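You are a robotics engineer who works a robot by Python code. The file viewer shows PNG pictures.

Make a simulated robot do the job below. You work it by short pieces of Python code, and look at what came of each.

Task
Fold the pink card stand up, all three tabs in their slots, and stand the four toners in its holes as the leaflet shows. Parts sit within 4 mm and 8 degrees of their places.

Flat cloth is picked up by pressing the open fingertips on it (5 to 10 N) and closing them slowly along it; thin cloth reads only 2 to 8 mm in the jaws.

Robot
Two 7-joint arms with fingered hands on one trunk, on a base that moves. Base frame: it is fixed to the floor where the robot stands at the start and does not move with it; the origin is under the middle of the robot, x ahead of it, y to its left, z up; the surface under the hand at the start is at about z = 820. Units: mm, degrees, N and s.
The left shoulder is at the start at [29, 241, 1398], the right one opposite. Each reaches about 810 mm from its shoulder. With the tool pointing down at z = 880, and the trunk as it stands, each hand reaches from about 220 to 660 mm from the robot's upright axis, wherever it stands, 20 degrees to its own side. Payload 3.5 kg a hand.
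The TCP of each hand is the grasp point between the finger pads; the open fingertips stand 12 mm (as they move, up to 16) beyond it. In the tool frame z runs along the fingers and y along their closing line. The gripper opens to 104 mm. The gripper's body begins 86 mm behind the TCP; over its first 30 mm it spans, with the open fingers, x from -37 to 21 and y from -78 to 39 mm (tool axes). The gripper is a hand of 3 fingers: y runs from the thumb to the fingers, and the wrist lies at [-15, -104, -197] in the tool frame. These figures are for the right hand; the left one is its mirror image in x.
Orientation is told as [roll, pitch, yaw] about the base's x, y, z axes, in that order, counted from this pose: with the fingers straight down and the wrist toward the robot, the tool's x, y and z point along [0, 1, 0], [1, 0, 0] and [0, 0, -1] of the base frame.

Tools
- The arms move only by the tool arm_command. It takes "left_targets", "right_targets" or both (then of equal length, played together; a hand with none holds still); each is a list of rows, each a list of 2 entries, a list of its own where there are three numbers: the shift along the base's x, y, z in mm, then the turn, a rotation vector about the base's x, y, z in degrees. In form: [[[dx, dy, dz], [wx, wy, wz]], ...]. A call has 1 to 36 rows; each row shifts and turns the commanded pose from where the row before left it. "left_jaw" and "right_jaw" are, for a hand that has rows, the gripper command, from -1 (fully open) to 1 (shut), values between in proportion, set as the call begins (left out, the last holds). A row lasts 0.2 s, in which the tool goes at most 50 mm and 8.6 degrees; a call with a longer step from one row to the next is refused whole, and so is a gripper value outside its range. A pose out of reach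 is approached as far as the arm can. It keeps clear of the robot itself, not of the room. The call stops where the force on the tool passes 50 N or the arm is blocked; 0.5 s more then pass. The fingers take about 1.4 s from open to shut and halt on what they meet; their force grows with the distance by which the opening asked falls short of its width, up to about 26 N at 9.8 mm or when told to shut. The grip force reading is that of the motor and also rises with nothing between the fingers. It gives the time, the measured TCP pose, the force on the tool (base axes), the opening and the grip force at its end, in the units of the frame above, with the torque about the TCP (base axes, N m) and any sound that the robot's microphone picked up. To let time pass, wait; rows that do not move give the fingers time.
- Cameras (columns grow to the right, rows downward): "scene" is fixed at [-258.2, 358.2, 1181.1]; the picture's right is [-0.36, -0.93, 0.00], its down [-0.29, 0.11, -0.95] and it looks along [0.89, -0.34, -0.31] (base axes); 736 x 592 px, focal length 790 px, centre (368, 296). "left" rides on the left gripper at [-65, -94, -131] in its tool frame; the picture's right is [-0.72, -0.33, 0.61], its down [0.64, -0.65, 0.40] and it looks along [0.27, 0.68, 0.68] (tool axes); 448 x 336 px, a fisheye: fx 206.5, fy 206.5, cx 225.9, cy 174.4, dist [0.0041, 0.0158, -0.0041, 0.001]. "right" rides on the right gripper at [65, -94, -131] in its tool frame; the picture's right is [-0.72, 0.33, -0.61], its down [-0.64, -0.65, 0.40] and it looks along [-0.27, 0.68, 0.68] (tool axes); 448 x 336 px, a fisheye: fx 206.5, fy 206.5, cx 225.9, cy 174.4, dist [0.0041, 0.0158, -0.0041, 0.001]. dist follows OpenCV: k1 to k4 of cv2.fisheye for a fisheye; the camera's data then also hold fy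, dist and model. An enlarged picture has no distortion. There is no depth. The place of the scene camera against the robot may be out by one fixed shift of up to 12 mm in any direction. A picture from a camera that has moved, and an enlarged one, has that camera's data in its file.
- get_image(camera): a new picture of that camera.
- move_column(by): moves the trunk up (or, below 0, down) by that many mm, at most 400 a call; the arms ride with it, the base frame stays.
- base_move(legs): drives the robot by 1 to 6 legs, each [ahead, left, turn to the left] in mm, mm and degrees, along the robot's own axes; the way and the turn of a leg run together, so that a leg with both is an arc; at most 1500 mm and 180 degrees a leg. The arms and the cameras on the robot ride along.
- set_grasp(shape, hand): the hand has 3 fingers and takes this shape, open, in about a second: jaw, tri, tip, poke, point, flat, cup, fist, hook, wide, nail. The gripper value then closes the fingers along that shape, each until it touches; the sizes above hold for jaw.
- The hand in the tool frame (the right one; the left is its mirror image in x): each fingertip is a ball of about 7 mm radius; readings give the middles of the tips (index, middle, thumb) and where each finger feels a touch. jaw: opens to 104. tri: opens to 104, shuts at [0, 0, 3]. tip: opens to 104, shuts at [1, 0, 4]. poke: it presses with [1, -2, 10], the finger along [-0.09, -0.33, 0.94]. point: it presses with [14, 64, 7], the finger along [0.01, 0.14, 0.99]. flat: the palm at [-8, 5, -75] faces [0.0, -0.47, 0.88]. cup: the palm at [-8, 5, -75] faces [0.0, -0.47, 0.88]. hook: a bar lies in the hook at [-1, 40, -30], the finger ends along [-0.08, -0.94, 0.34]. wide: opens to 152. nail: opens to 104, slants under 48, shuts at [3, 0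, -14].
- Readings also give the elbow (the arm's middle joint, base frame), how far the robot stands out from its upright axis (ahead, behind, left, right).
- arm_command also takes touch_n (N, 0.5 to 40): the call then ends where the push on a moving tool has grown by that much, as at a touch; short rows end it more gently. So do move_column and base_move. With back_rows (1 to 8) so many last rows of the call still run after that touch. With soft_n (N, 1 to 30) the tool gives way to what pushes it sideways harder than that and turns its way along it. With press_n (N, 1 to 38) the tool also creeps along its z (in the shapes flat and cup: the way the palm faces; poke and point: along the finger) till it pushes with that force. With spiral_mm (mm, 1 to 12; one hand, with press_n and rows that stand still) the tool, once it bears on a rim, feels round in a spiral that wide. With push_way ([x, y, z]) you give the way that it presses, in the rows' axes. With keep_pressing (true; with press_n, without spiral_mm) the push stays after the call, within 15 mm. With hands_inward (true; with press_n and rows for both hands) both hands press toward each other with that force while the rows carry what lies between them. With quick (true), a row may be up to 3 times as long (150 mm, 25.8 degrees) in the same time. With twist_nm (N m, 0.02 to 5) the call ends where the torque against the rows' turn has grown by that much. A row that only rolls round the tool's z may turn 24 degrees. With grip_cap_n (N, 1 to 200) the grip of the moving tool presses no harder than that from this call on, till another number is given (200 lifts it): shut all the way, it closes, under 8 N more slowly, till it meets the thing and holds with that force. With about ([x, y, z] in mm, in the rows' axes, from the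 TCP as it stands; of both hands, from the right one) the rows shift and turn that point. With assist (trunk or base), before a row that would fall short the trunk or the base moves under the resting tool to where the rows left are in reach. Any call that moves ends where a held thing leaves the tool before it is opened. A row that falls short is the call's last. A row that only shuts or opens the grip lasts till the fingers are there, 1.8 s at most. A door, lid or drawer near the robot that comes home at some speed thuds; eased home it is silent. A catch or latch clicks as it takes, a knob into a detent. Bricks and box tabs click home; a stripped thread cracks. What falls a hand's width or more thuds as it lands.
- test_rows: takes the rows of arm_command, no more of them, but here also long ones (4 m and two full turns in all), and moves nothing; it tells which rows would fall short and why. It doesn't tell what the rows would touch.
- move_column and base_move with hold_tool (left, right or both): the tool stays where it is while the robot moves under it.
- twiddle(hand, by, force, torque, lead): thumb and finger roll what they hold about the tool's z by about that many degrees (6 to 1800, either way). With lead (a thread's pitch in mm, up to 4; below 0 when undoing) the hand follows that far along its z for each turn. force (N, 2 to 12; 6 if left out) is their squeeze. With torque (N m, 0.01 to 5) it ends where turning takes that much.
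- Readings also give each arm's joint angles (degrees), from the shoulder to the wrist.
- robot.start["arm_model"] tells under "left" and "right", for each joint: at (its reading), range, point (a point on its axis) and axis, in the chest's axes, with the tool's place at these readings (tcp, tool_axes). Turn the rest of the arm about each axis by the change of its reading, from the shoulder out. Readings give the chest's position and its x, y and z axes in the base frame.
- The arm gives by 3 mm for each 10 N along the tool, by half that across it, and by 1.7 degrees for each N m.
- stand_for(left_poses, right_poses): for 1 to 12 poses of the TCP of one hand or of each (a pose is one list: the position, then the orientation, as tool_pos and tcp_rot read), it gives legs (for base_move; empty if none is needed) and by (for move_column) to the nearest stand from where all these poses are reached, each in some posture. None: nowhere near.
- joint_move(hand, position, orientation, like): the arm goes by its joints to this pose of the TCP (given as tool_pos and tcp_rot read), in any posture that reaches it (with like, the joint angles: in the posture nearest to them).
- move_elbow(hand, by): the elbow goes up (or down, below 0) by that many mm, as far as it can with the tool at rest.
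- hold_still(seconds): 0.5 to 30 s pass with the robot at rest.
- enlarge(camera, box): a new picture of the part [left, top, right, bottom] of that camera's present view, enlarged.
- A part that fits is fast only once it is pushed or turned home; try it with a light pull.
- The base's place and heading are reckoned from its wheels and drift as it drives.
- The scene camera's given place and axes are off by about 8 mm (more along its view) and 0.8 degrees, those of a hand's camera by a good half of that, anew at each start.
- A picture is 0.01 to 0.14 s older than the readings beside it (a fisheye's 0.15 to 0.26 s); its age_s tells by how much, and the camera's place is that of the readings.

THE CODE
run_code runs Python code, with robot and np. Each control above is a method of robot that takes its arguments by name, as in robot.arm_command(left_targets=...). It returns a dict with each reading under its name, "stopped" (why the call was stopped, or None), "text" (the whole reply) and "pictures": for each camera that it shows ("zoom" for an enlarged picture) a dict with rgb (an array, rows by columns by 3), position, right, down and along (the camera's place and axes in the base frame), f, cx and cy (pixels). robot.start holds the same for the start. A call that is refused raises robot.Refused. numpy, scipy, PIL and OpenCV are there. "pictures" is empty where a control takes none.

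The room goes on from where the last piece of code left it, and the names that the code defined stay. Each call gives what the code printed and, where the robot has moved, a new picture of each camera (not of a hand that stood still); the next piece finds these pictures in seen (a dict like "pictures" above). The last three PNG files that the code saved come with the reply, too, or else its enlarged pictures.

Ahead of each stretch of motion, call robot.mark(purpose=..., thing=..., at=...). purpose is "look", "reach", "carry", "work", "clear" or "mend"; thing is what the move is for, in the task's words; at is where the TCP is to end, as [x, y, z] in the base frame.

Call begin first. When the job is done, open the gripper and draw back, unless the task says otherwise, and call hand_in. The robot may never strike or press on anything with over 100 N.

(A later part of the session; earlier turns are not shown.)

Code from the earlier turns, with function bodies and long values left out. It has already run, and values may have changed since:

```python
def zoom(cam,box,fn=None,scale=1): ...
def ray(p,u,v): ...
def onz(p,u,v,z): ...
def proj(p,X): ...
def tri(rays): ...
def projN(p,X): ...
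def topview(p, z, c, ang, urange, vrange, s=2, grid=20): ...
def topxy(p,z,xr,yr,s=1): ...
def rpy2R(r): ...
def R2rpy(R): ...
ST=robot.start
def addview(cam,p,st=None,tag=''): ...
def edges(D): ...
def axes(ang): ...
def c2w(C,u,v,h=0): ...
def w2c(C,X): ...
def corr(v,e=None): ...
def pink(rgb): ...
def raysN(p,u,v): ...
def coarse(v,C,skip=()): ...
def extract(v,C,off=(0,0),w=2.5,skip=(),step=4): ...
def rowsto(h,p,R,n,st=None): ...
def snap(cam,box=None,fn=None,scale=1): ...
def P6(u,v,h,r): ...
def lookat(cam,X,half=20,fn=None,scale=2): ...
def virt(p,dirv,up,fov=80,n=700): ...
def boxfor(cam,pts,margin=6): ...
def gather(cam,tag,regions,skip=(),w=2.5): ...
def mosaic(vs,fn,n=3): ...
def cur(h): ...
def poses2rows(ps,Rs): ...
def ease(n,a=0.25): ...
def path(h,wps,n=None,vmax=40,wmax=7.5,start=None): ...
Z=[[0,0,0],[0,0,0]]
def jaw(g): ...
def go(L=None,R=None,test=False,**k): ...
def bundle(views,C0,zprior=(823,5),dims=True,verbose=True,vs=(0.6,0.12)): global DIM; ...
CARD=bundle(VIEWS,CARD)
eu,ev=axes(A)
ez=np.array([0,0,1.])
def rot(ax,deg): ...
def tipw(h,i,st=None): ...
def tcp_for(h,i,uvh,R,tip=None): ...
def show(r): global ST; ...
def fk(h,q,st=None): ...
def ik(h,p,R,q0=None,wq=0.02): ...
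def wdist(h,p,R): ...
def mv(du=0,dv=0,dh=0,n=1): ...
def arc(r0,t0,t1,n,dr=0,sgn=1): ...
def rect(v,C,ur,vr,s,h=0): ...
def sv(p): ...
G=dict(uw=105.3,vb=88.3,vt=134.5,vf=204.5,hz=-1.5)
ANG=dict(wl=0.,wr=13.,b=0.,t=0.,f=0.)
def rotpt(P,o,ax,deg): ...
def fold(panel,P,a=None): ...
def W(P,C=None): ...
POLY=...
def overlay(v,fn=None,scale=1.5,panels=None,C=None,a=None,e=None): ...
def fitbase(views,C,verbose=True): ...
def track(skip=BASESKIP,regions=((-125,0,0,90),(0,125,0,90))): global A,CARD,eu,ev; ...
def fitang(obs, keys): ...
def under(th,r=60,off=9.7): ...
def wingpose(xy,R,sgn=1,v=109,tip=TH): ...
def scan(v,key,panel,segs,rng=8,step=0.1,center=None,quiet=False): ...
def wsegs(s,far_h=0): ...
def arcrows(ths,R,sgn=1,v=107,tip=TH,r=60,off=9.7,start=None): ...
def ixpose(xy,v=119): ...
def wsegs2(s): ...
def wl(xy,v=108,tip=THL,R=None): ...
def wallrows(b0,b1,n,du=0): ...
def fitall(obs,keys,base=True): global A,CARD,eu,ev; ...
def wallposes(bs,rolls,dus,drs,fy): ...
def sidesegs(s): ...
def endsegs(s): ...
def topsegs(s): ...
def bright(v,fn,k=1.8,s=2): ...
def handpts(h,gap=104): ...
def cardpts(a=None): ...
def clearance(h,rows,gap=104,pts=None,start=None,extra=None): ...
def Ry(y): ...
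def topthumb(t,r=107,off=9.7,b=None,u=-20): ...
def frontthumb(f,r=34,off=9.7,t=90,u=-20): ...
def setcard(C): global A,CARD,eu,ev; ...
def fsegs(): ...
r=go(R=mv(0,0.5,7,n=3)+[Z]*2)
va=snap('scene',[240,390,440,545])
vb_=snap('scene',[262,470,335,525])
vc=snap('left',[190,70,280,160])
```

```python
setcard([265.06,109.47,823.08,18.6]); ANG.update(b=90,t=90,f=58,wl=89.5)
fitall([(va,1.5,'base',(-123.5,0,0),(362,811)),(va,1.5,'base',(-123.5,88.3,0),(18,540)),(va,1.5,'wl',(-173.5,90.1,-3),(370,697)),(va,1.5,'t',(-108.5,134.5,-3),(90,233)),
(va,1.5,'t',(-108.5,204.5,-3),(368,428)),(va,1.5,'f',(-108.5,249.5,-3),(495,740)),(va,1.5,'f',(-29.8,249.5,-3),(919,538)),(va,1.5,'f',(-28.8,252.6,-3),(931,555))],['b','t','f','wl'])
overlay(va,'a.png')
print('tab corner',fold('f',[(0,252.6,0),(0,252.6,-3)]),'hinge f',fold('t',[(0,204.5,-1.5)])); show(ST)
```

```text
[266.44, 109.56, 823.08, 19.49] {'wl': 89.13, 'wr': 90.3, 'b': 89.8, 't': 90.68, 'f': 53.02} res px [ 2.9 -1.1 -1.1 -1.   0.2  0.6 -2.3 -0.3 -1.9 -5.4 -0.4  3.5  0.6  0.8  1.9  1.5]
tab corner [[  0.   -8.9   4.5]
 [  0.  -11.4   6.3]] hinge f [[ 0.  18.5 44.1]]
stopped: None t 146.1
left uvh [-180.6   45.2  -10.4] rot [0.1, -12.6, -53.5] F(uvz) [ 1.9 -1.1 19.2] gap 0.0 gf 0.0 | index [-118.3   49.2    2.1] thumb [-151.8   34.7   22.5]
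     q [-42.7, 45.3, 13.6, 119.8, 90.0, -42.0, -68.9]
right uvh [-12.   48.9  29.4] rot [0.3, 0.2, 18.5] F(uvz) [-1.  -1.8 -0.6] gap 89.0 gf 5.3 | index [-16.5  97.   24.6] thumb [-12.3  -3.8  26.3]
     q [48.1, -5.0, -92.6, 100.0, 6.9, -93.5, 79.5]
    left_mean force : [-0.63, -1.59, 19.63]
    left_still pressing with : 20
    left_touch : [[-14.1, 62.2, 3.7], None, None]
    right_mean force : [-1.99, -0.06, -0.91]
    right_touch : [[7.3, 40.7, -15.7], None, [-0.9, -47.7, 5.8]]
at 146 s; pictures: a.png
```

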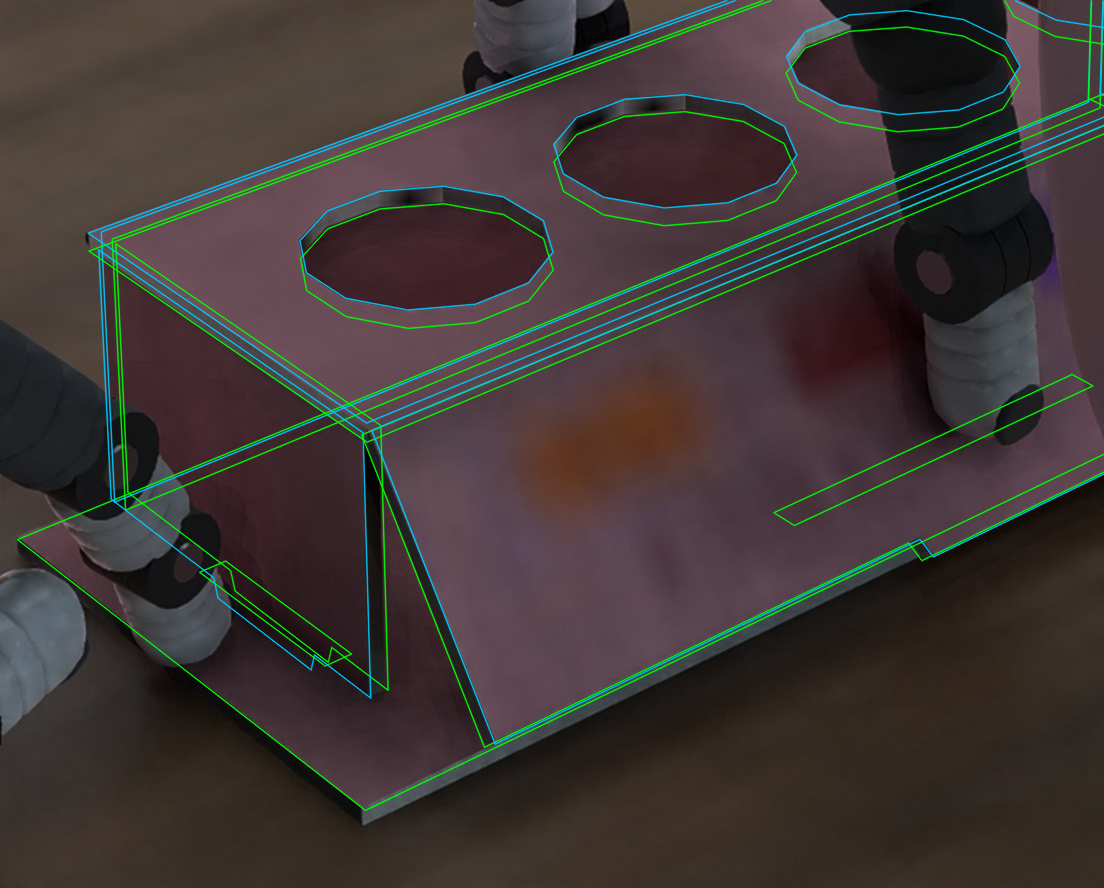

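```python
r=go(R=mv(0,1,2,n=1))
r=go(R=mv(0,4,0.5,n=1)+[Z]*3,right_jaw=jaw(76))
print(r['right_fingertips'])
va=snap('scene',[240,390,440,545]); ANG['f']=75; overlay(va,'a.png',panels=['base']);
vc=snap('left',[200,70,290,160]); bright(vc,'b.png',1.5)
```

```text
stopped: None t 146.8
left uvh [-180.5   45.1  -10.6] rot [0.1, -12.6, -53.5] F(uvz) [ 0.8 -1.2 19.3] gap 95.9 gf 0.0 | index [-119.3   49.9    3.2] thumb [-151.7   34.6   22.3]
     q [-42.6, 45.3, 13.5, 119.7, 89.9, -42.0, -68.9]
right uvh [-10.9  51.4  31.5] rot [0.3, 0.2, 18.5] F(uvz) [-1.1 -1.3  0.7] gap 88.4 gf 4.7 | index [-16.   98.3  26.6] thumb [-11.1  -1.3  28.4]
     q [48.3, -5.0, -92.3, 100.1, 7.1, -93.6, 79.3]
    left_still pressing with : 20
    left_touch : [[-14.6, 63.0, 3.3], None, None]
    right_touch : [[6.7, 41.3, -12.8], None, [-1.7, -48.4, 7.0]]
stopped: None t 147.8
left uvh [-181.    45.6  -10.5] rot [0.1, -12.6, -53.4] F(uvz) [ 0.9 -0.6 20.2] gap 0.0 gf 0.2 | index [-118.1   51.3    2.9] thumb [-152.2   35.1   22.4]
     q [-42.7, 45.3, 13.6, 119.7, 90.0, -41.9, -68.9]
right uvh [-14.   53.7  31.4] rot [0.2, 0.2, 18.5] F(uvz) [-0.7 -2.1 -0.8] gap 85.5 gf 5.1 | index [-19.3  98.8  26.2] thumb [-13.5   0.6  27.8]
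     q [48.5, -5.2, -92.0, 99.6, 7.4, -93.2, 78.9]
    left_mean force : [-0.93, -0.49, 19.68]
    left_still pressing with : 20
    left_touch : [[-13.8, 61.5, 3.4], None, None]
    right_mean force : [-2.4, -0.43, -0.65]
    right_touch : [[6.0, 41.2, 6.0], None, [-0.2, -47.9, 5.9]]
[[6.0, 45.0, 5.1], [-11.1, 48.5, 4.1], [-1.5, -53.1, 3.8]]
at 148 s; pictures: scene, right, left, a.png, b.png
```

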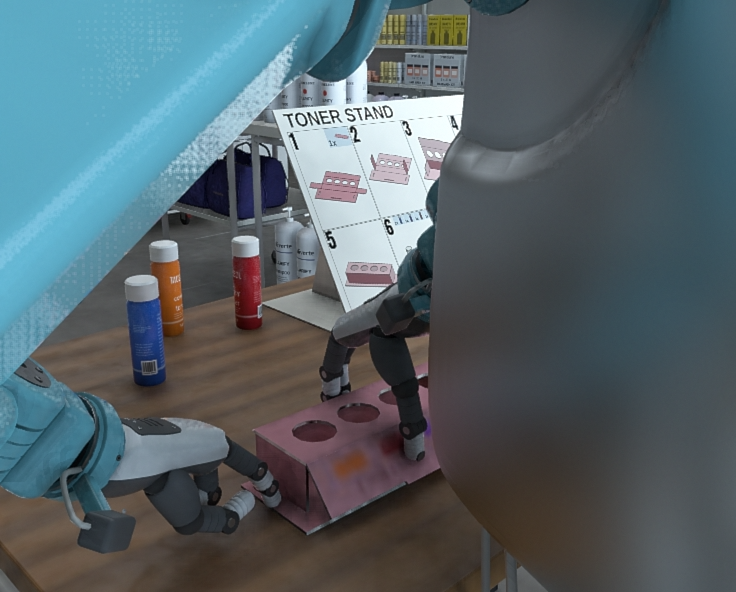

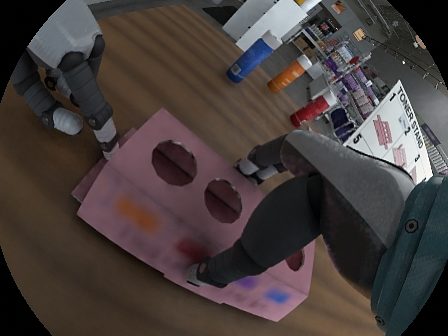

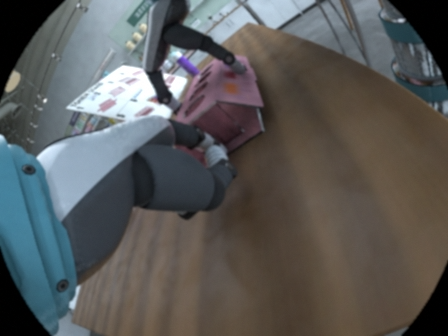

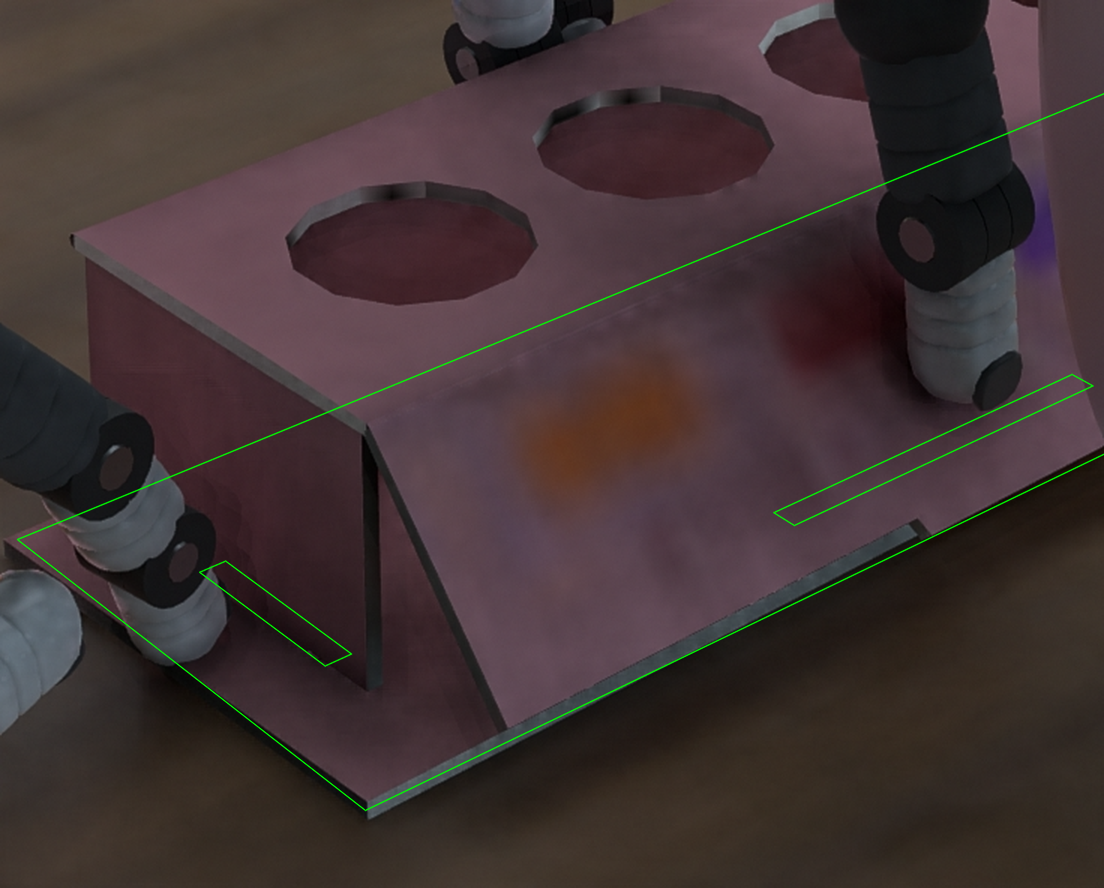

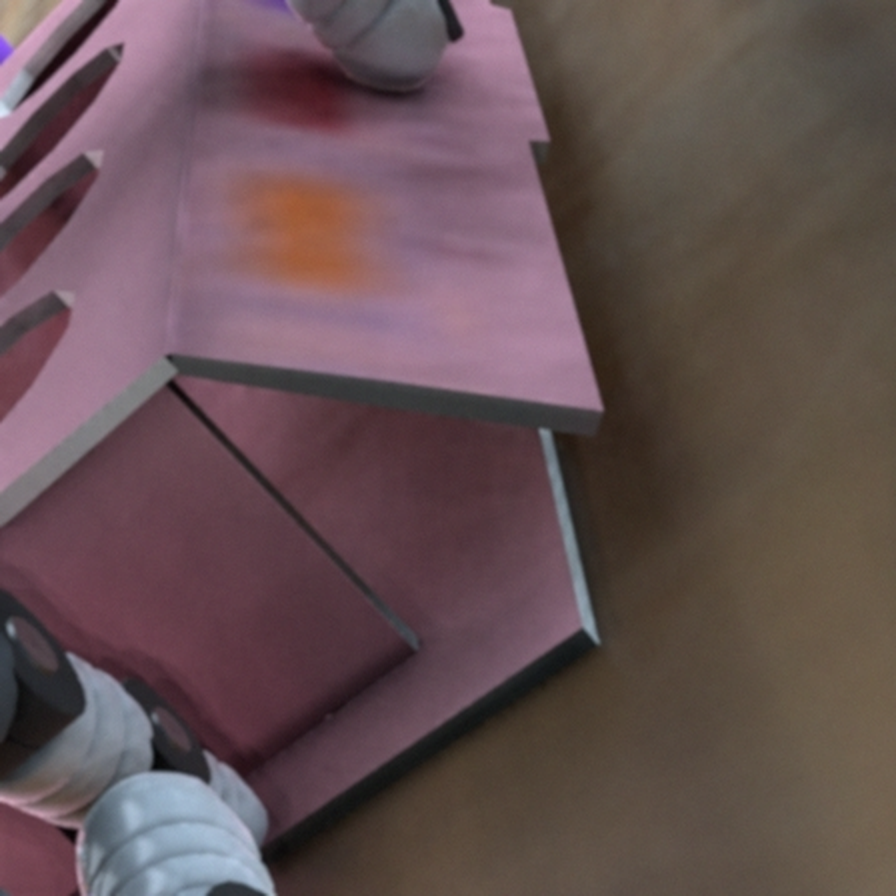

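```python
r=go(R=mv(0,0,-2,n=1)+[Z]*4,right_jaw=1.0,grip_cap_n=14)
print(r['right_fingertips']); print(r['text'][-700:])
va=snap('scene',[240,390,440,545]); overlay(va,'a.png',panels=['base']);
vc=snap('left',[200,70,290,160]); bright(vc,'b.png',1.5)
```

```text
stopped: None t 148.9
left uvh [-180.8   45.5  -10.5] rot [0.1, -12.6, -53.4] F(uvz) [ 0.3 -1.  20.2] gap 95.8 gf 0.1 | index [-119.1   50.6    2.5] thumb [-152.    35.1   22.4]
     q [-42.6, 45.2, 13.6, 119.7, 89.9, -41.9, -68.9]
right uvh [-11.7  54.4  30.8] rot [0.2, 0.2, 18.6] F(uvz) [-0.4 -2.4  2.1] gap 85.6 gf 4.9 | index [-17.   99.4  25.6] thumb [-11.6   1.9  28. ]
     q [48.5, -5.1, -92.0, 99.4, 7.4, -93.0, 78.8]
    left_mean force : [0.06, -0.98, 19.45]
    left_still pressing with : 20
    left_touch : [[-14.8, 63.6, 4.0], None, None]
    right_mean force : [-2.36, -1.02, 2.45]
    right_touch : [[6.2, 40.7, 5.5], None, [-1.1, -48.0, 6.2]]
[[6.0, 45.0, 5.1], [-11.1, 48.5, 4.1], [-0.9, -52.4, 3.0]]
2.4, -0.4, 2.1]
right_mean force: [-2.36, -1.02, 2.45]
right_ft_torque: [-0.03, 0.11, 0.04]
right_finger_gap: 85.6
right_grasp_force: 4.9
right_shape: jaw
right_fingertips: [[6.0, 45.0, 5.1], [-11.1, 48.5, 4.1], [-0.9, -52.4, 3.0]]
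right_touch: [[6.2, 40.7, 5.5], -, [-1.1, -48.0, 6.2]]
right_joint angles: [48.5, -5.1, -92.0, 99.4, 7.4, -93.0, 78.8]
right_elbow: [258.8, -186.3, 1026.8]
right joints allow a turn about the tool's z of: [20.0, -150.0]
trunk travel left (down, up): [-342.0, 412.0]
robot x, y, heading: [0.7, -1.2, 0.2]
stands out: [389.0, 240.0, 530.0, 299.0]
chest position: [32.6, -0.1, 1247.0]
chest axes: [[0.9954, 0.0001, -0.0956], [0.0, 1.0, 0.0008], [0.0956, -0.0008, 0.9954]]
at 149 s; pictures: scene, left, a.png, b.png
```

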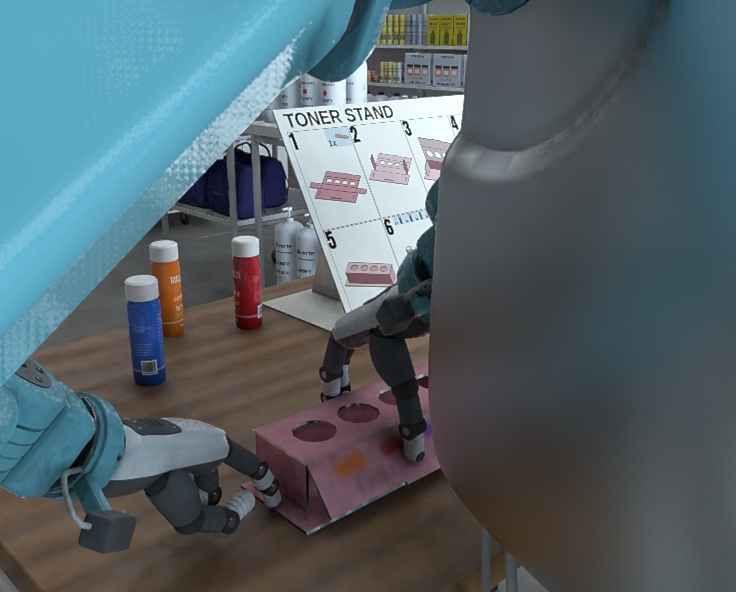

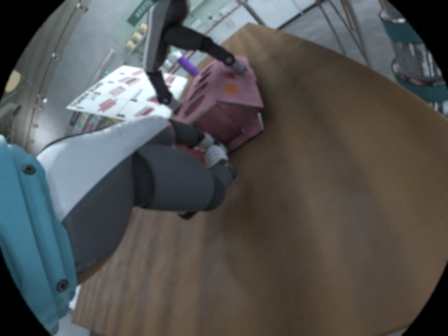

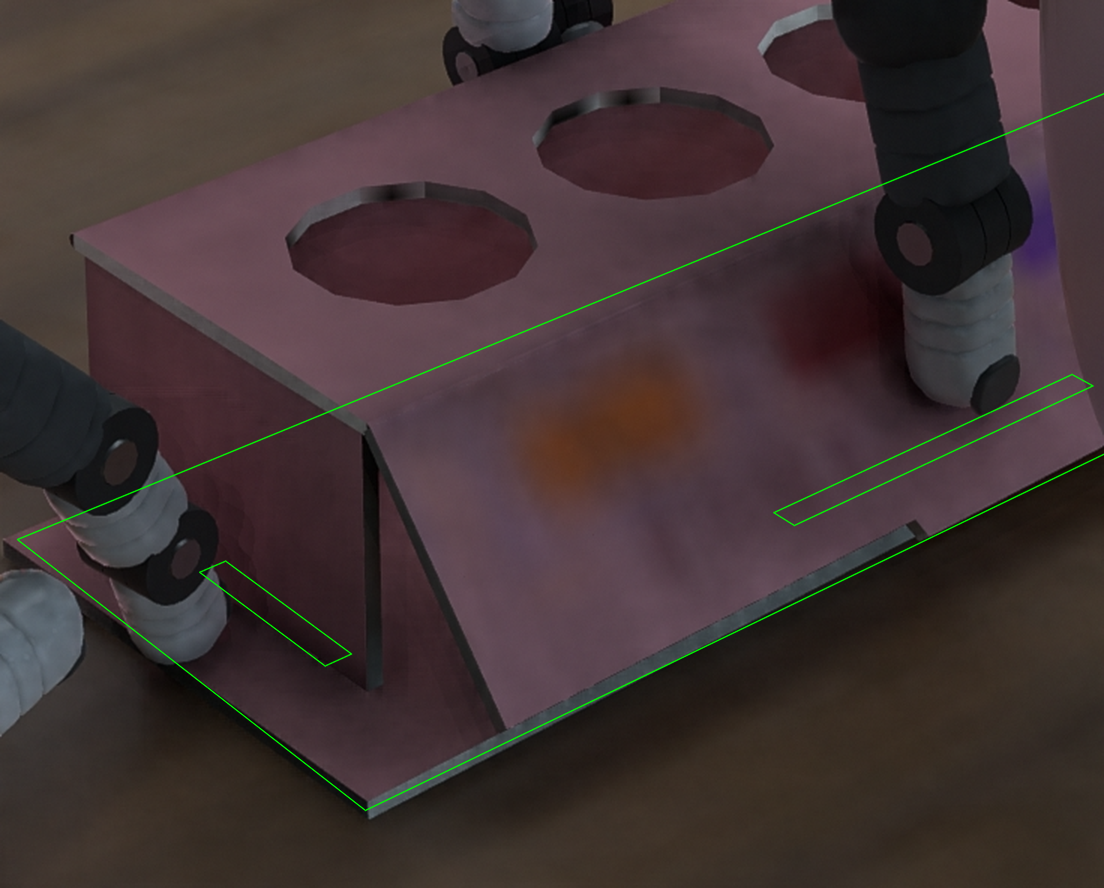

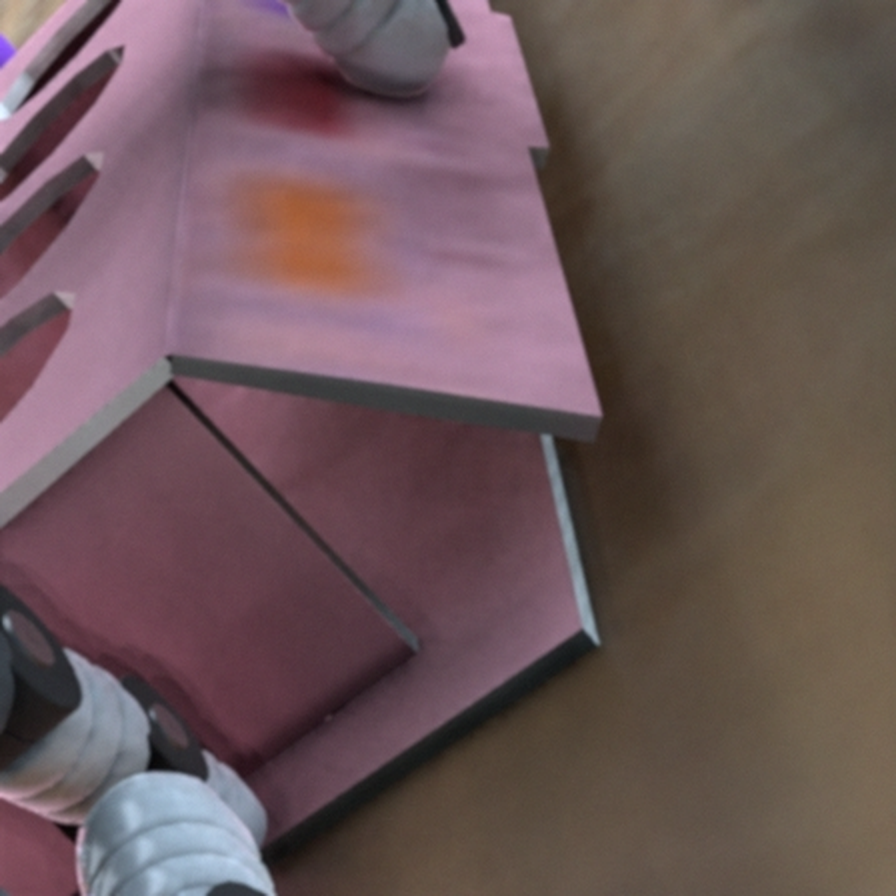

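```python
fitall([(va,1.5,'base',(-123.5,0,0),(369,806)),(va,1.5,'base',(-123.5,88.3,0),(4,542)),(va,1.5,'wl',(-173.5,90.1,-3),(367,691)),(va,1.5,'t',(-108.5,134.5,-3),(75,234)),
(va,1.5,'t',(-108.5,204.5,-3),(367,424)),(va,1.5,'f',(-108.5,249.5,-3),(507,730)),(va,1.5,'f',(-29.8,249.5,-3),(913,519)),(va,1.5,'f',(-28.8,252.6,-3),(928,536))],['b','t','f','wl'])
show(ST)
p0,Rc=cur('right'); TIP=np.array([-0.9,-52.4,3.0]); X=p0+Rc@TIP
for pitch in(8,12,16):
    R=rot(eu,pitch)@Ry(0); pe=c2w(CARD,-12,-10,19)-R@np.array([0,-57,2]); pf=c2w(CARD,-12,8.5,14)-R@np.array([0,-44,3])
    print(pitch); go(R=path('right',[(pe,R),(pf,R)],n=6),test=True)
```

```text
[272.11, 110.05, 823.08, 21.78] {'wl': 88.84, 'wr': 90.3, 'b': 89.64, 't': 91.08, 'f': 50.38} res px [ 2.5 -2.4 -0.4  0.3  0.3  0.7 -3.3 -0.2 -1.9 -5.2 -0.5  2.7  2.1  1.4  1.   1.5]
stopped: None t 148.9
left uvh [-180.5   47.2  -10.5] rot [0.1, -12.6, -53.4] F(uvz) [ 0.3 -1.  20.2] gap 95.8 gf 0.1 | index [-118.6   49.9    2.5] thumb [-152.1   35.7   22.4]
     q [-42.6, 45.2, 13.6, 119.7, 89.9, -41.9, -68.9]
right uvh [-11.1  49.3  30.8] rot [0.2, 0.2, 18.6] F(uvz) [-0.5 -2.4  2.1] gap 85.6 gf 4.9 | index [-14.7  94.6  25.6] thumb [-13.2  -3.   28. ]
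     q [48.5, -5.1, -92.0, 99.4, 7.4, -93.0, 78.8]
    left_mean force : [0.06, -0.98, 19.45]
    left_still pressing with : 20
    left_touch : [[-14.8, 63.6, 4.0], None, None]
    right_mean force : [-2.36, -1.02, 2.45]
    right_touch : [[6.2, 40.7, 5.5], None, [-1.1, -48.0, 6.2]]
8
every row is in reach
right fingertips at the last pose, as now bent (base frame): [[357.0, 164.0, 846.0], [366.0, 149.0, 847.0], [269.0, 122.0, 834.0]]
12
right hand would fall short: row 4 (row 4: the arm would meet the robot's body; short by 0.0 mm and 3.0 degrees; the last pose is in reach with the trunk moved by 50.0 mm; with assist the robot looks for a place from which the rows are in reach)
right fingertips at the last pose, as now bent (base frame): [[356.0, 164.0, 852.0], [365.0, 149.0, 854.0], [269.0, 122.0, 833.0]]
16
right hand would fall short: row 3, 4, 5 (row 3: the arm would meet the robot's body; short by 1.0 mm and 3.0 degrees; the last pose is in reach with the trunk moved by 50.0 mm; with assist the robot looks for a place from which the rows are in reach)
right fingertips at the last pose, as now bent (base frame): [[355.0, 163.0, 858.0], [363.0, 148.0, 860.0], [269.0, 122.0, 833.0]]
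at 149 s; pictures: scene
```

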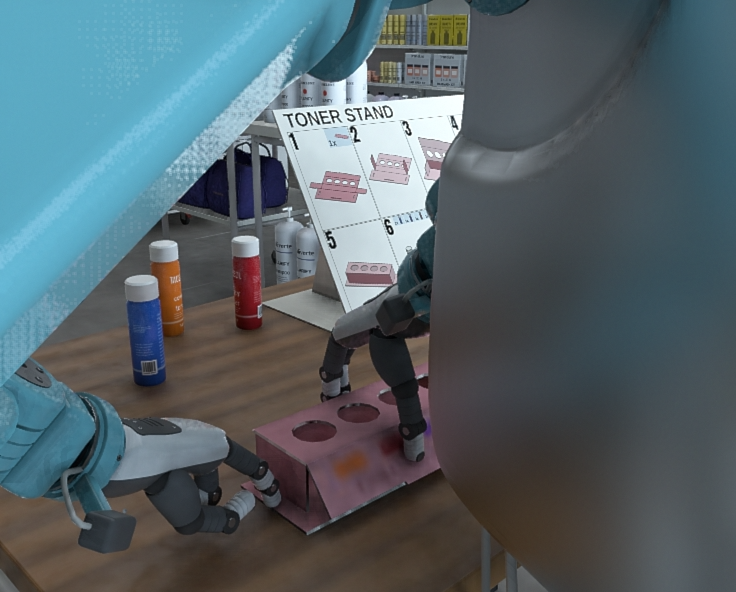

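```python
p0,Rc=cur('right'); piv=tipw('left',0); piv[2]=p0[2]
s=ease(4)
ps=[piv+rot(ez,8*k)@(p0-piv)-0.7*ez*k for k in s]; Rs=[rot(ez,11*k)@Rc for k in s]
robot.mark(purpose='mend',thing='pink card stand: turn it back',at=ps[-1].tolist())
r=go(R=poses2rows(ps,Rs)+[Z])
setcard(np.r_[(piv+rot(ez,8)@(CARD[:3]-piv))[:2],CARD[2],CARD[3]+8])
va=snap('scene',[225,375,440,545]); overlay(va,'a.png');
```

```text
stopped: None t 150.1
left uvh [-181.3   48.2  -10.1] rot [-0.1, -12.6, -53.2] F(uvz) [ 0.3 -0.6 19.9] gap 0.0 gf 0.2 | index [-119.2   50.6    3.3] thumb [-152.9   36.8   22.9]
     q [-42.7, 45.2, 13.7, 119.7, 90.0, -41.9, -69.0]
right uvh [-13.2  63.7  30.7] rot [0.4, 0.3, 29.3] F(uvz) [-0.1 -3.6  3.6] gap 84.8 gf 5.2 | index [-23.9 108.6  25.2] thumb [-7.1 10.9 28.4]
     q [51.5, -2.8, -91.6, 98.7, 12.2, -83.7, 70.0]
    left_still pressing with : 20
    left_touch : [[-13.6, 62.1, 4.2], None, None]
    right_touch : [[5.5, 40.0, 5.6], None, [1.8, -48.4, 6.4]]
at 150 s; pictures: scene, right, left, a.png
```

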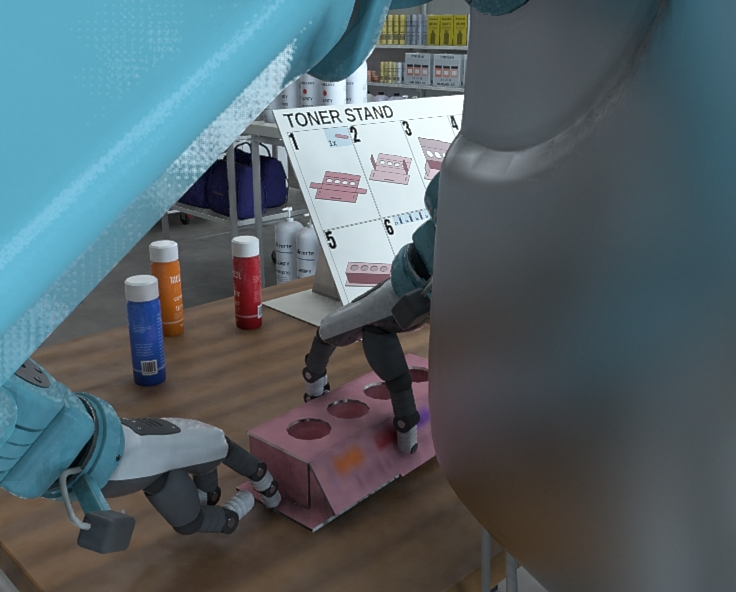

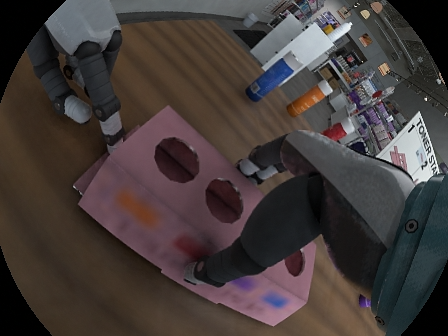

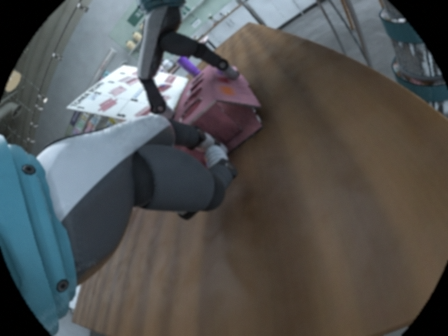

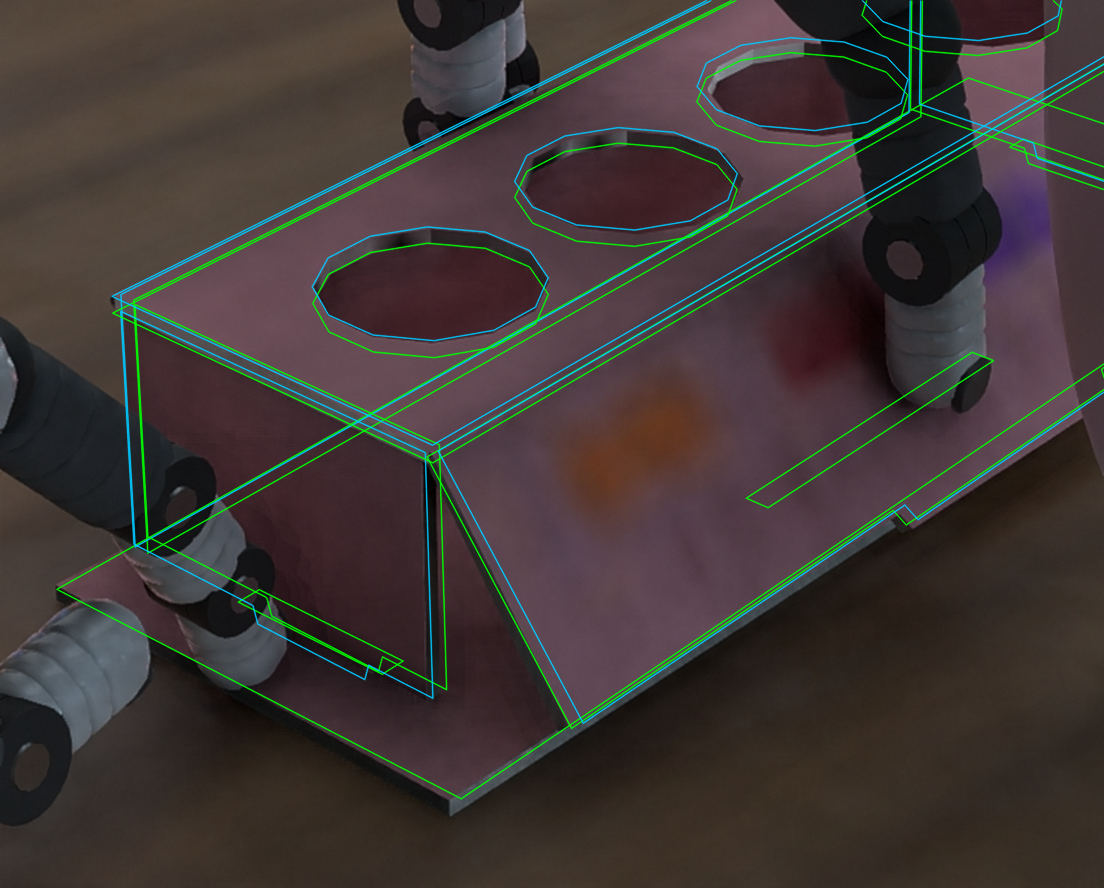

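```python
fitall([(va,1.5,'base',(-123.5,0,0),(450,802)),(va,1.5,'base',(-123.5,88.3,0),(55,587)),(va,1.5,'wl',(-173.5,90.1,-3),(425,699)),(va,1.5,'t',(-108.5,134.5,-3),(114,294)),
(va,1.5,'t',(-108.5,204.5,-3),(431,453)),(va,1.5,'f',(-108.5,249.5,-3),(566,726)),(va,1.5,'f',(-29.8,249.5,-3),(897,513)),(va,1.5,'f',(-28.8,252.6,-3),(912,529))],['b','t','f','wl'])
show(ST)
p0,Rc=cur('right'); RP=rot(eu,8)@Ry(0)
TO=np.array([0,-57,2.])
ps=[p0-1*ez]+[c2w(CARD,-12,v_,h_)-R@TO for (v_,h_),R in zip([(-8,27),(-10.5,24.5),(-10,21.5),(-8,19)],[rot(eu,a)@Ry(0) for a in(2,5,7,8)])]
Rs=[Rc]+[rot(eu,a)@Ry(0) for a in(2,5,7,8)]
print([w2c(CARD,p) for p in ps],w2c(CARD,ps[-1]+RP@np.array([0,57,3.5])))
go(R=poses2rows(ps,Rs),test=True)
```

```text
[288.06, 111.23, 823.08, 28.72] {'wl': 88.66, 'wr': 90.3, 'b': 89.75, 't': 91.13, 'f': 52.35} res px [ 1.8 -1.9  0.7 -0.8  0.8  1.4 -1.7  0.2 -4.4 -5.7  2.5  4.2  1.3  1.5 -1.1  0.4]
stopped: None t 150.1
left uvh [-180.8   55.2  -10.1] rot [-0.1, -12.6, -53.2] F(uvz) [ 0.2 -0.6 19.9] gap 0.0 gf 0.2 | index [-118.8   50.1    3.3] thumb [-153.9   40.5   22.9]
     q [-42.7, 45.2, 13.7, 119.7, 90.0, -41.9, -69.0]
right uvh [-12.   50.3  30.7] rot [0.4, 0.3, 29.3] F(uvz) [-0.5 -3.6  3.6] gap 84.8 gf 5.2 | index [-17.2  96.1  25.2] thumb [-12.4  -2.8  28.4]
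     q [51.5, -2.8, -91.6, 98.7, 12.2, -83.7, 70.0]
    left_still pressing with : 20
    left_touch : [[-13.6, 62.1, 4.2], None, None]
    right_touch : [[5.5, 40.0, 5.6], None, [1.8, -48.4, 6.4]]
[array([-12. ,  50.3,  29.7]), array([-12. ,  48.9,  31. ]), array([-12. ,  46.1,  31.5]), array([-12. ,  46.3,  30.4]), array([-12. ,  48.2,  28.9])] [-12.  105.1  33.4]
every row is in reach
right fingertips at the last pose, as now bent (base frame): [[364.0, 172.0, 852.0], [374.0, 159.0, 854.0], [280.0, 121.0, 840.0]]
at 150 s; pictures: scene
```

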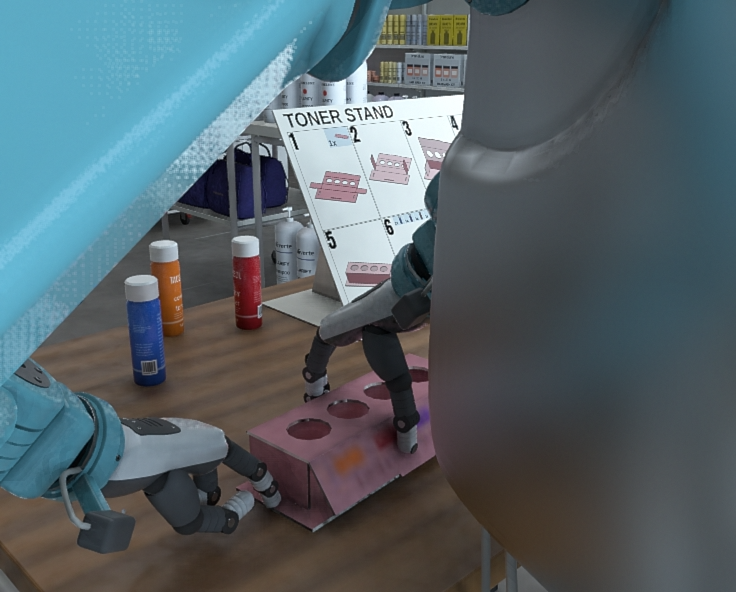

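```python
ps[-1]=ps[-1]+1.0*ev
robot.mark(purpose='mend',thing='pink card stand: grip the front wall anew',at=ps[-1].tolist())
r=go(R=poses2rows(ps,Rs)+[Z],right_jaw=jaw(99),grip_cap_n=200)
print(r['right_fingertips'])
va=snap('scene',[225,375,440,545]); overlay(va,'a.png');
vc=snap('left',[140,40,290,190]); bright(vc,'b.png',1.3)
```

```text
stopped: None t 151.6
left uvh [-180.7   55.   -10.3] rot [0.0, -12.6, -53.5] F(uvz) [-0.2 -1.4 19.4] gap 96.0 gf 0.1 | index [-117.6   50.1    2.9] thumb [-153.9   40.1   22.7]
     q [-42.7, 45.2, 13.7, 119.7, 90.1, -41.9, -69.0]
right uvh [-11.7  50.1  30.9] rot [-0.4, -8.0, 28.7] F(uvz) [ 0.4 -1.4  3.1] gap 99.8 gf 0.0 | index [-17.5 104.   34.8] thumb [-12.   -9.7  21.9]
     q [49.8, -1.2, -95.6, 101.8, 1.2, -83.2, 74.7]
    left_still pressing with : 20
    left_touch : [[-13.8, 63.2, 4.1], None, None]
    right_touch : [[7.0, 42.4, -9.1], None, [-0.1, -56.4, 5.0]]
[[5.8, 53.9, 3.6], [-10.8, 55.8, 3.3], [0.3, -60.5, 0.6]]
at 152 s; pictures: scene, right, left, a.png, b.png
```

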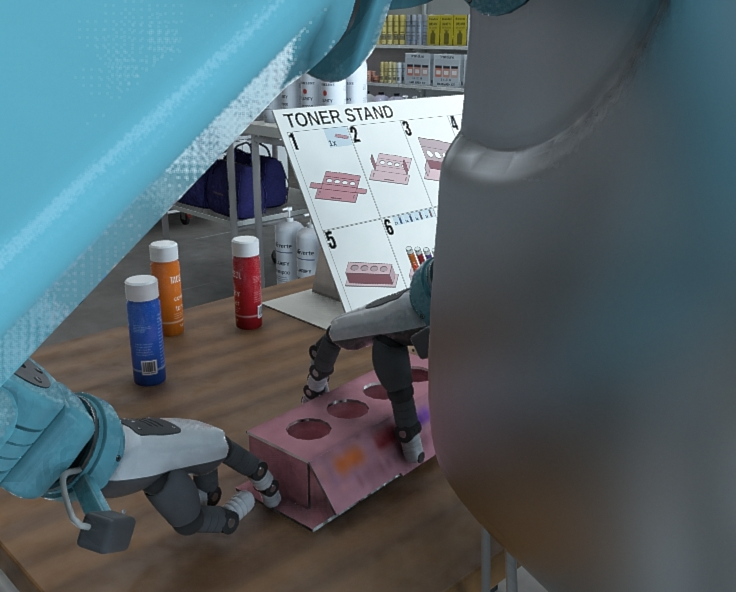

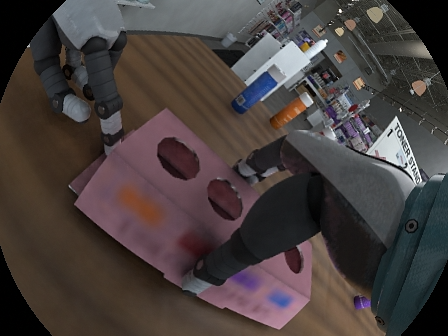

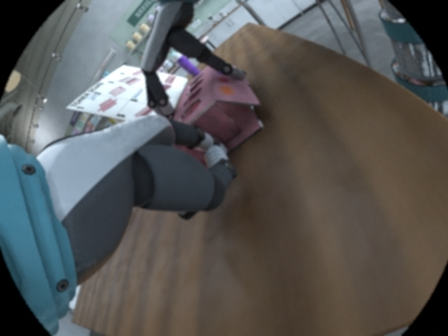

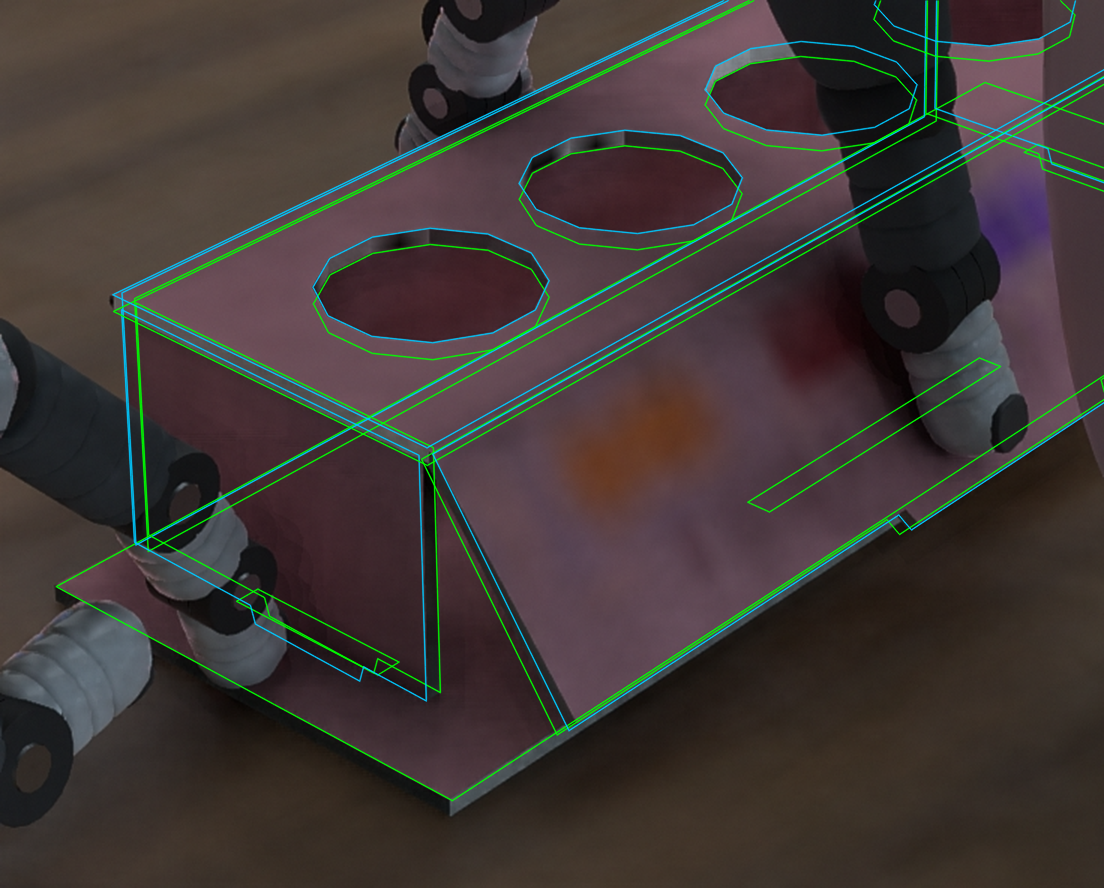

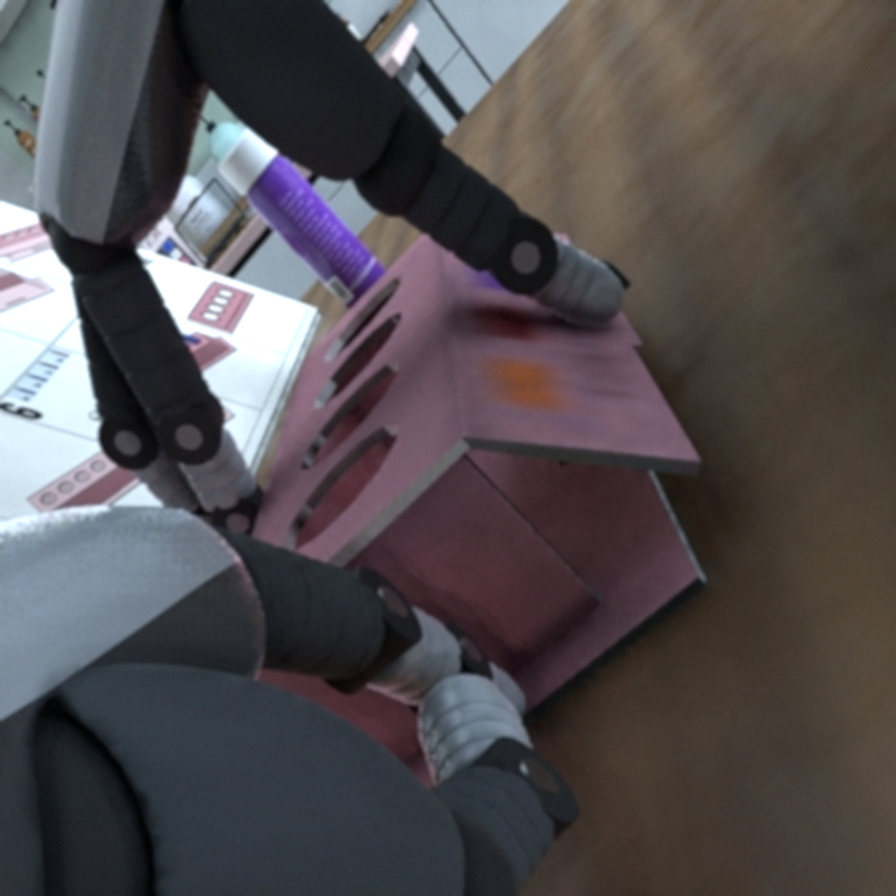

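```python
print(G)
print({k:POLY[k] for k in ('f','t')})
vs=snap('scene',None,'s.png',1.3)
c=c2w(CARD,0,30,25); px=proj(corr(vs),c); print(px)
b=[int(px[0]-110),int(px[1]-90),int(px[0]+110),int(px[1]+87)]
vz=snap('scene',b,'z.png',1.5)
vr=snap('right',None,'r.png',2)
```

```text
{'uw': 105.3, 'vb': 88.3, 'vt': 134.5, 'vf': 204.5, 'hz': -1.5}
{'f': [[(-108.5, 204.5), (108.5, 204.5), (108.5, 249.5), (29.8, 249.5), (28.8, 252.6), (-28.8, 252.6), (-29.8, 249.5), (-108.5, 249.5)]], 't': [[(-108.5, 134.5), (108.5, 134.5), (108.5, 204.5), (-108.5, 204.5)], [(np.float64(-53.95400188313662), np.float64(174.74167995243764)), (np.float64(-58.84568183557426), np.float64(183.21431816442575)), (np.float64(-67.31832004756237), np.float64(188.1059981168634)), (np.float64(-77.10167995243765), np.float64(188.1059981168634)), (np.float64(-85.57431816442576), np.float64(183.21431816442575)), (np.float64(-90.4659981168634), np.float64(174.74167995243764)), (np.float64(-90.4659981168634), np.float64(164.95832004756235)), (np.float64(-85.57431816442576), np.float64(156.48568183557424)), (np.float64(-77.10167995243765), np.float64(151.5940018831366)), (np.float64(-67.31832004756238), np.float64(151.5940018831366)), (np.float64(-58.84568183557427), np.float64(156.48568183557424)), (np.float64(-53.95400188313662), np.float64(164.95832004756235))], [(np.float64(-5.814001883136612), np.float64(174.74167995243764)), (np.float64(-10.705681835574252), np.float64(183.21431816442575)), (np.float64(-19.17832004756236), np.float64(188.1059981168634)), (np.float64(-28.961679952437642), np.float64(188.1059981168634)), (np.float64(-37.43431816442575), np.float64(183.21431816442575)), (np.float64(-42.32599811686339), np.float64(174.74167995243764)), (np.float64(-42.32599811686339), np.float64(164.95832004756235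)), (np.float64(-37.43431816442575), np.float64(156.48568183557424)), (np.float64(-28.961679952437642), np.float64(151.5940018831366)), (np.float64(-19.178320047562366), np.float64(151.5940018831366)), (np.float64(-10.705681835574257), np.float64(156.48568183557424)), (np.float64(-5.814001883136612), np.float64(164.95832004756235))], [(np.float64(42.32599811686339), np.float64(174.74167995243764)), (np.float64(37.43431816442575), np.float64(183.21431816442575)), (np.float64(28.961679952437642), np.float64(188.1059981168634)), (np.float64(19.17832004756236), np.float64(188.1059981168634)), (np.float64(10.705681835574254), np.float64(183.21431816442575)), (np.float64(5.814001883136612), np.float64(174.74167995243764)), (np.float64(5.814001883136612), np.float64(164.95832004756235)), (np.float64(10.70568183557425), np.float64(156.48568183557424)), (np.float64(19.17832004756236), np.float64(151.5940018831366)), (np.float64(28.961679952437635), np.float64(151.5940018831366)), (np.float64(37.43431816442575), np.float64(156.48568183557424)), (np.float64(42.32599811686339), np.float64(164.95832004756235))], [(np.float64(90.4659981168634), np.float64(174.74167995243764)), (np.float64(85.57431816442576), np.float64(183.21431816442575)), (np.float64(77.10167995243765), np.float64(188.1059981168634)), (np.float64(67.31832004756237), np.float64(188.1059981168634)), (np.float64(58.84568183557426), np.float64(183.21431816442575)), (np.float64(53.95400188313662), np.float64(174.74167995243764)), (np.float64(53.95400188313662), np.float64(164.95832004756235)), (np.float64(58.845681835574254), np.float64(156.48568183557424)), (np.float64(67.31832004756237), np.float64(151.5940018831366)), (np.float64(77.10167995243764), np.float64(151.5940018831366)), (np.float64(85.57431816442575), np.float64(156.48568183557424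)), (np.float64(90.4659981168634), np.float64(164.95832004756235))]]}
[385.7 428. ]
at 152 s; pictures: s.png, z.png, r.png
```

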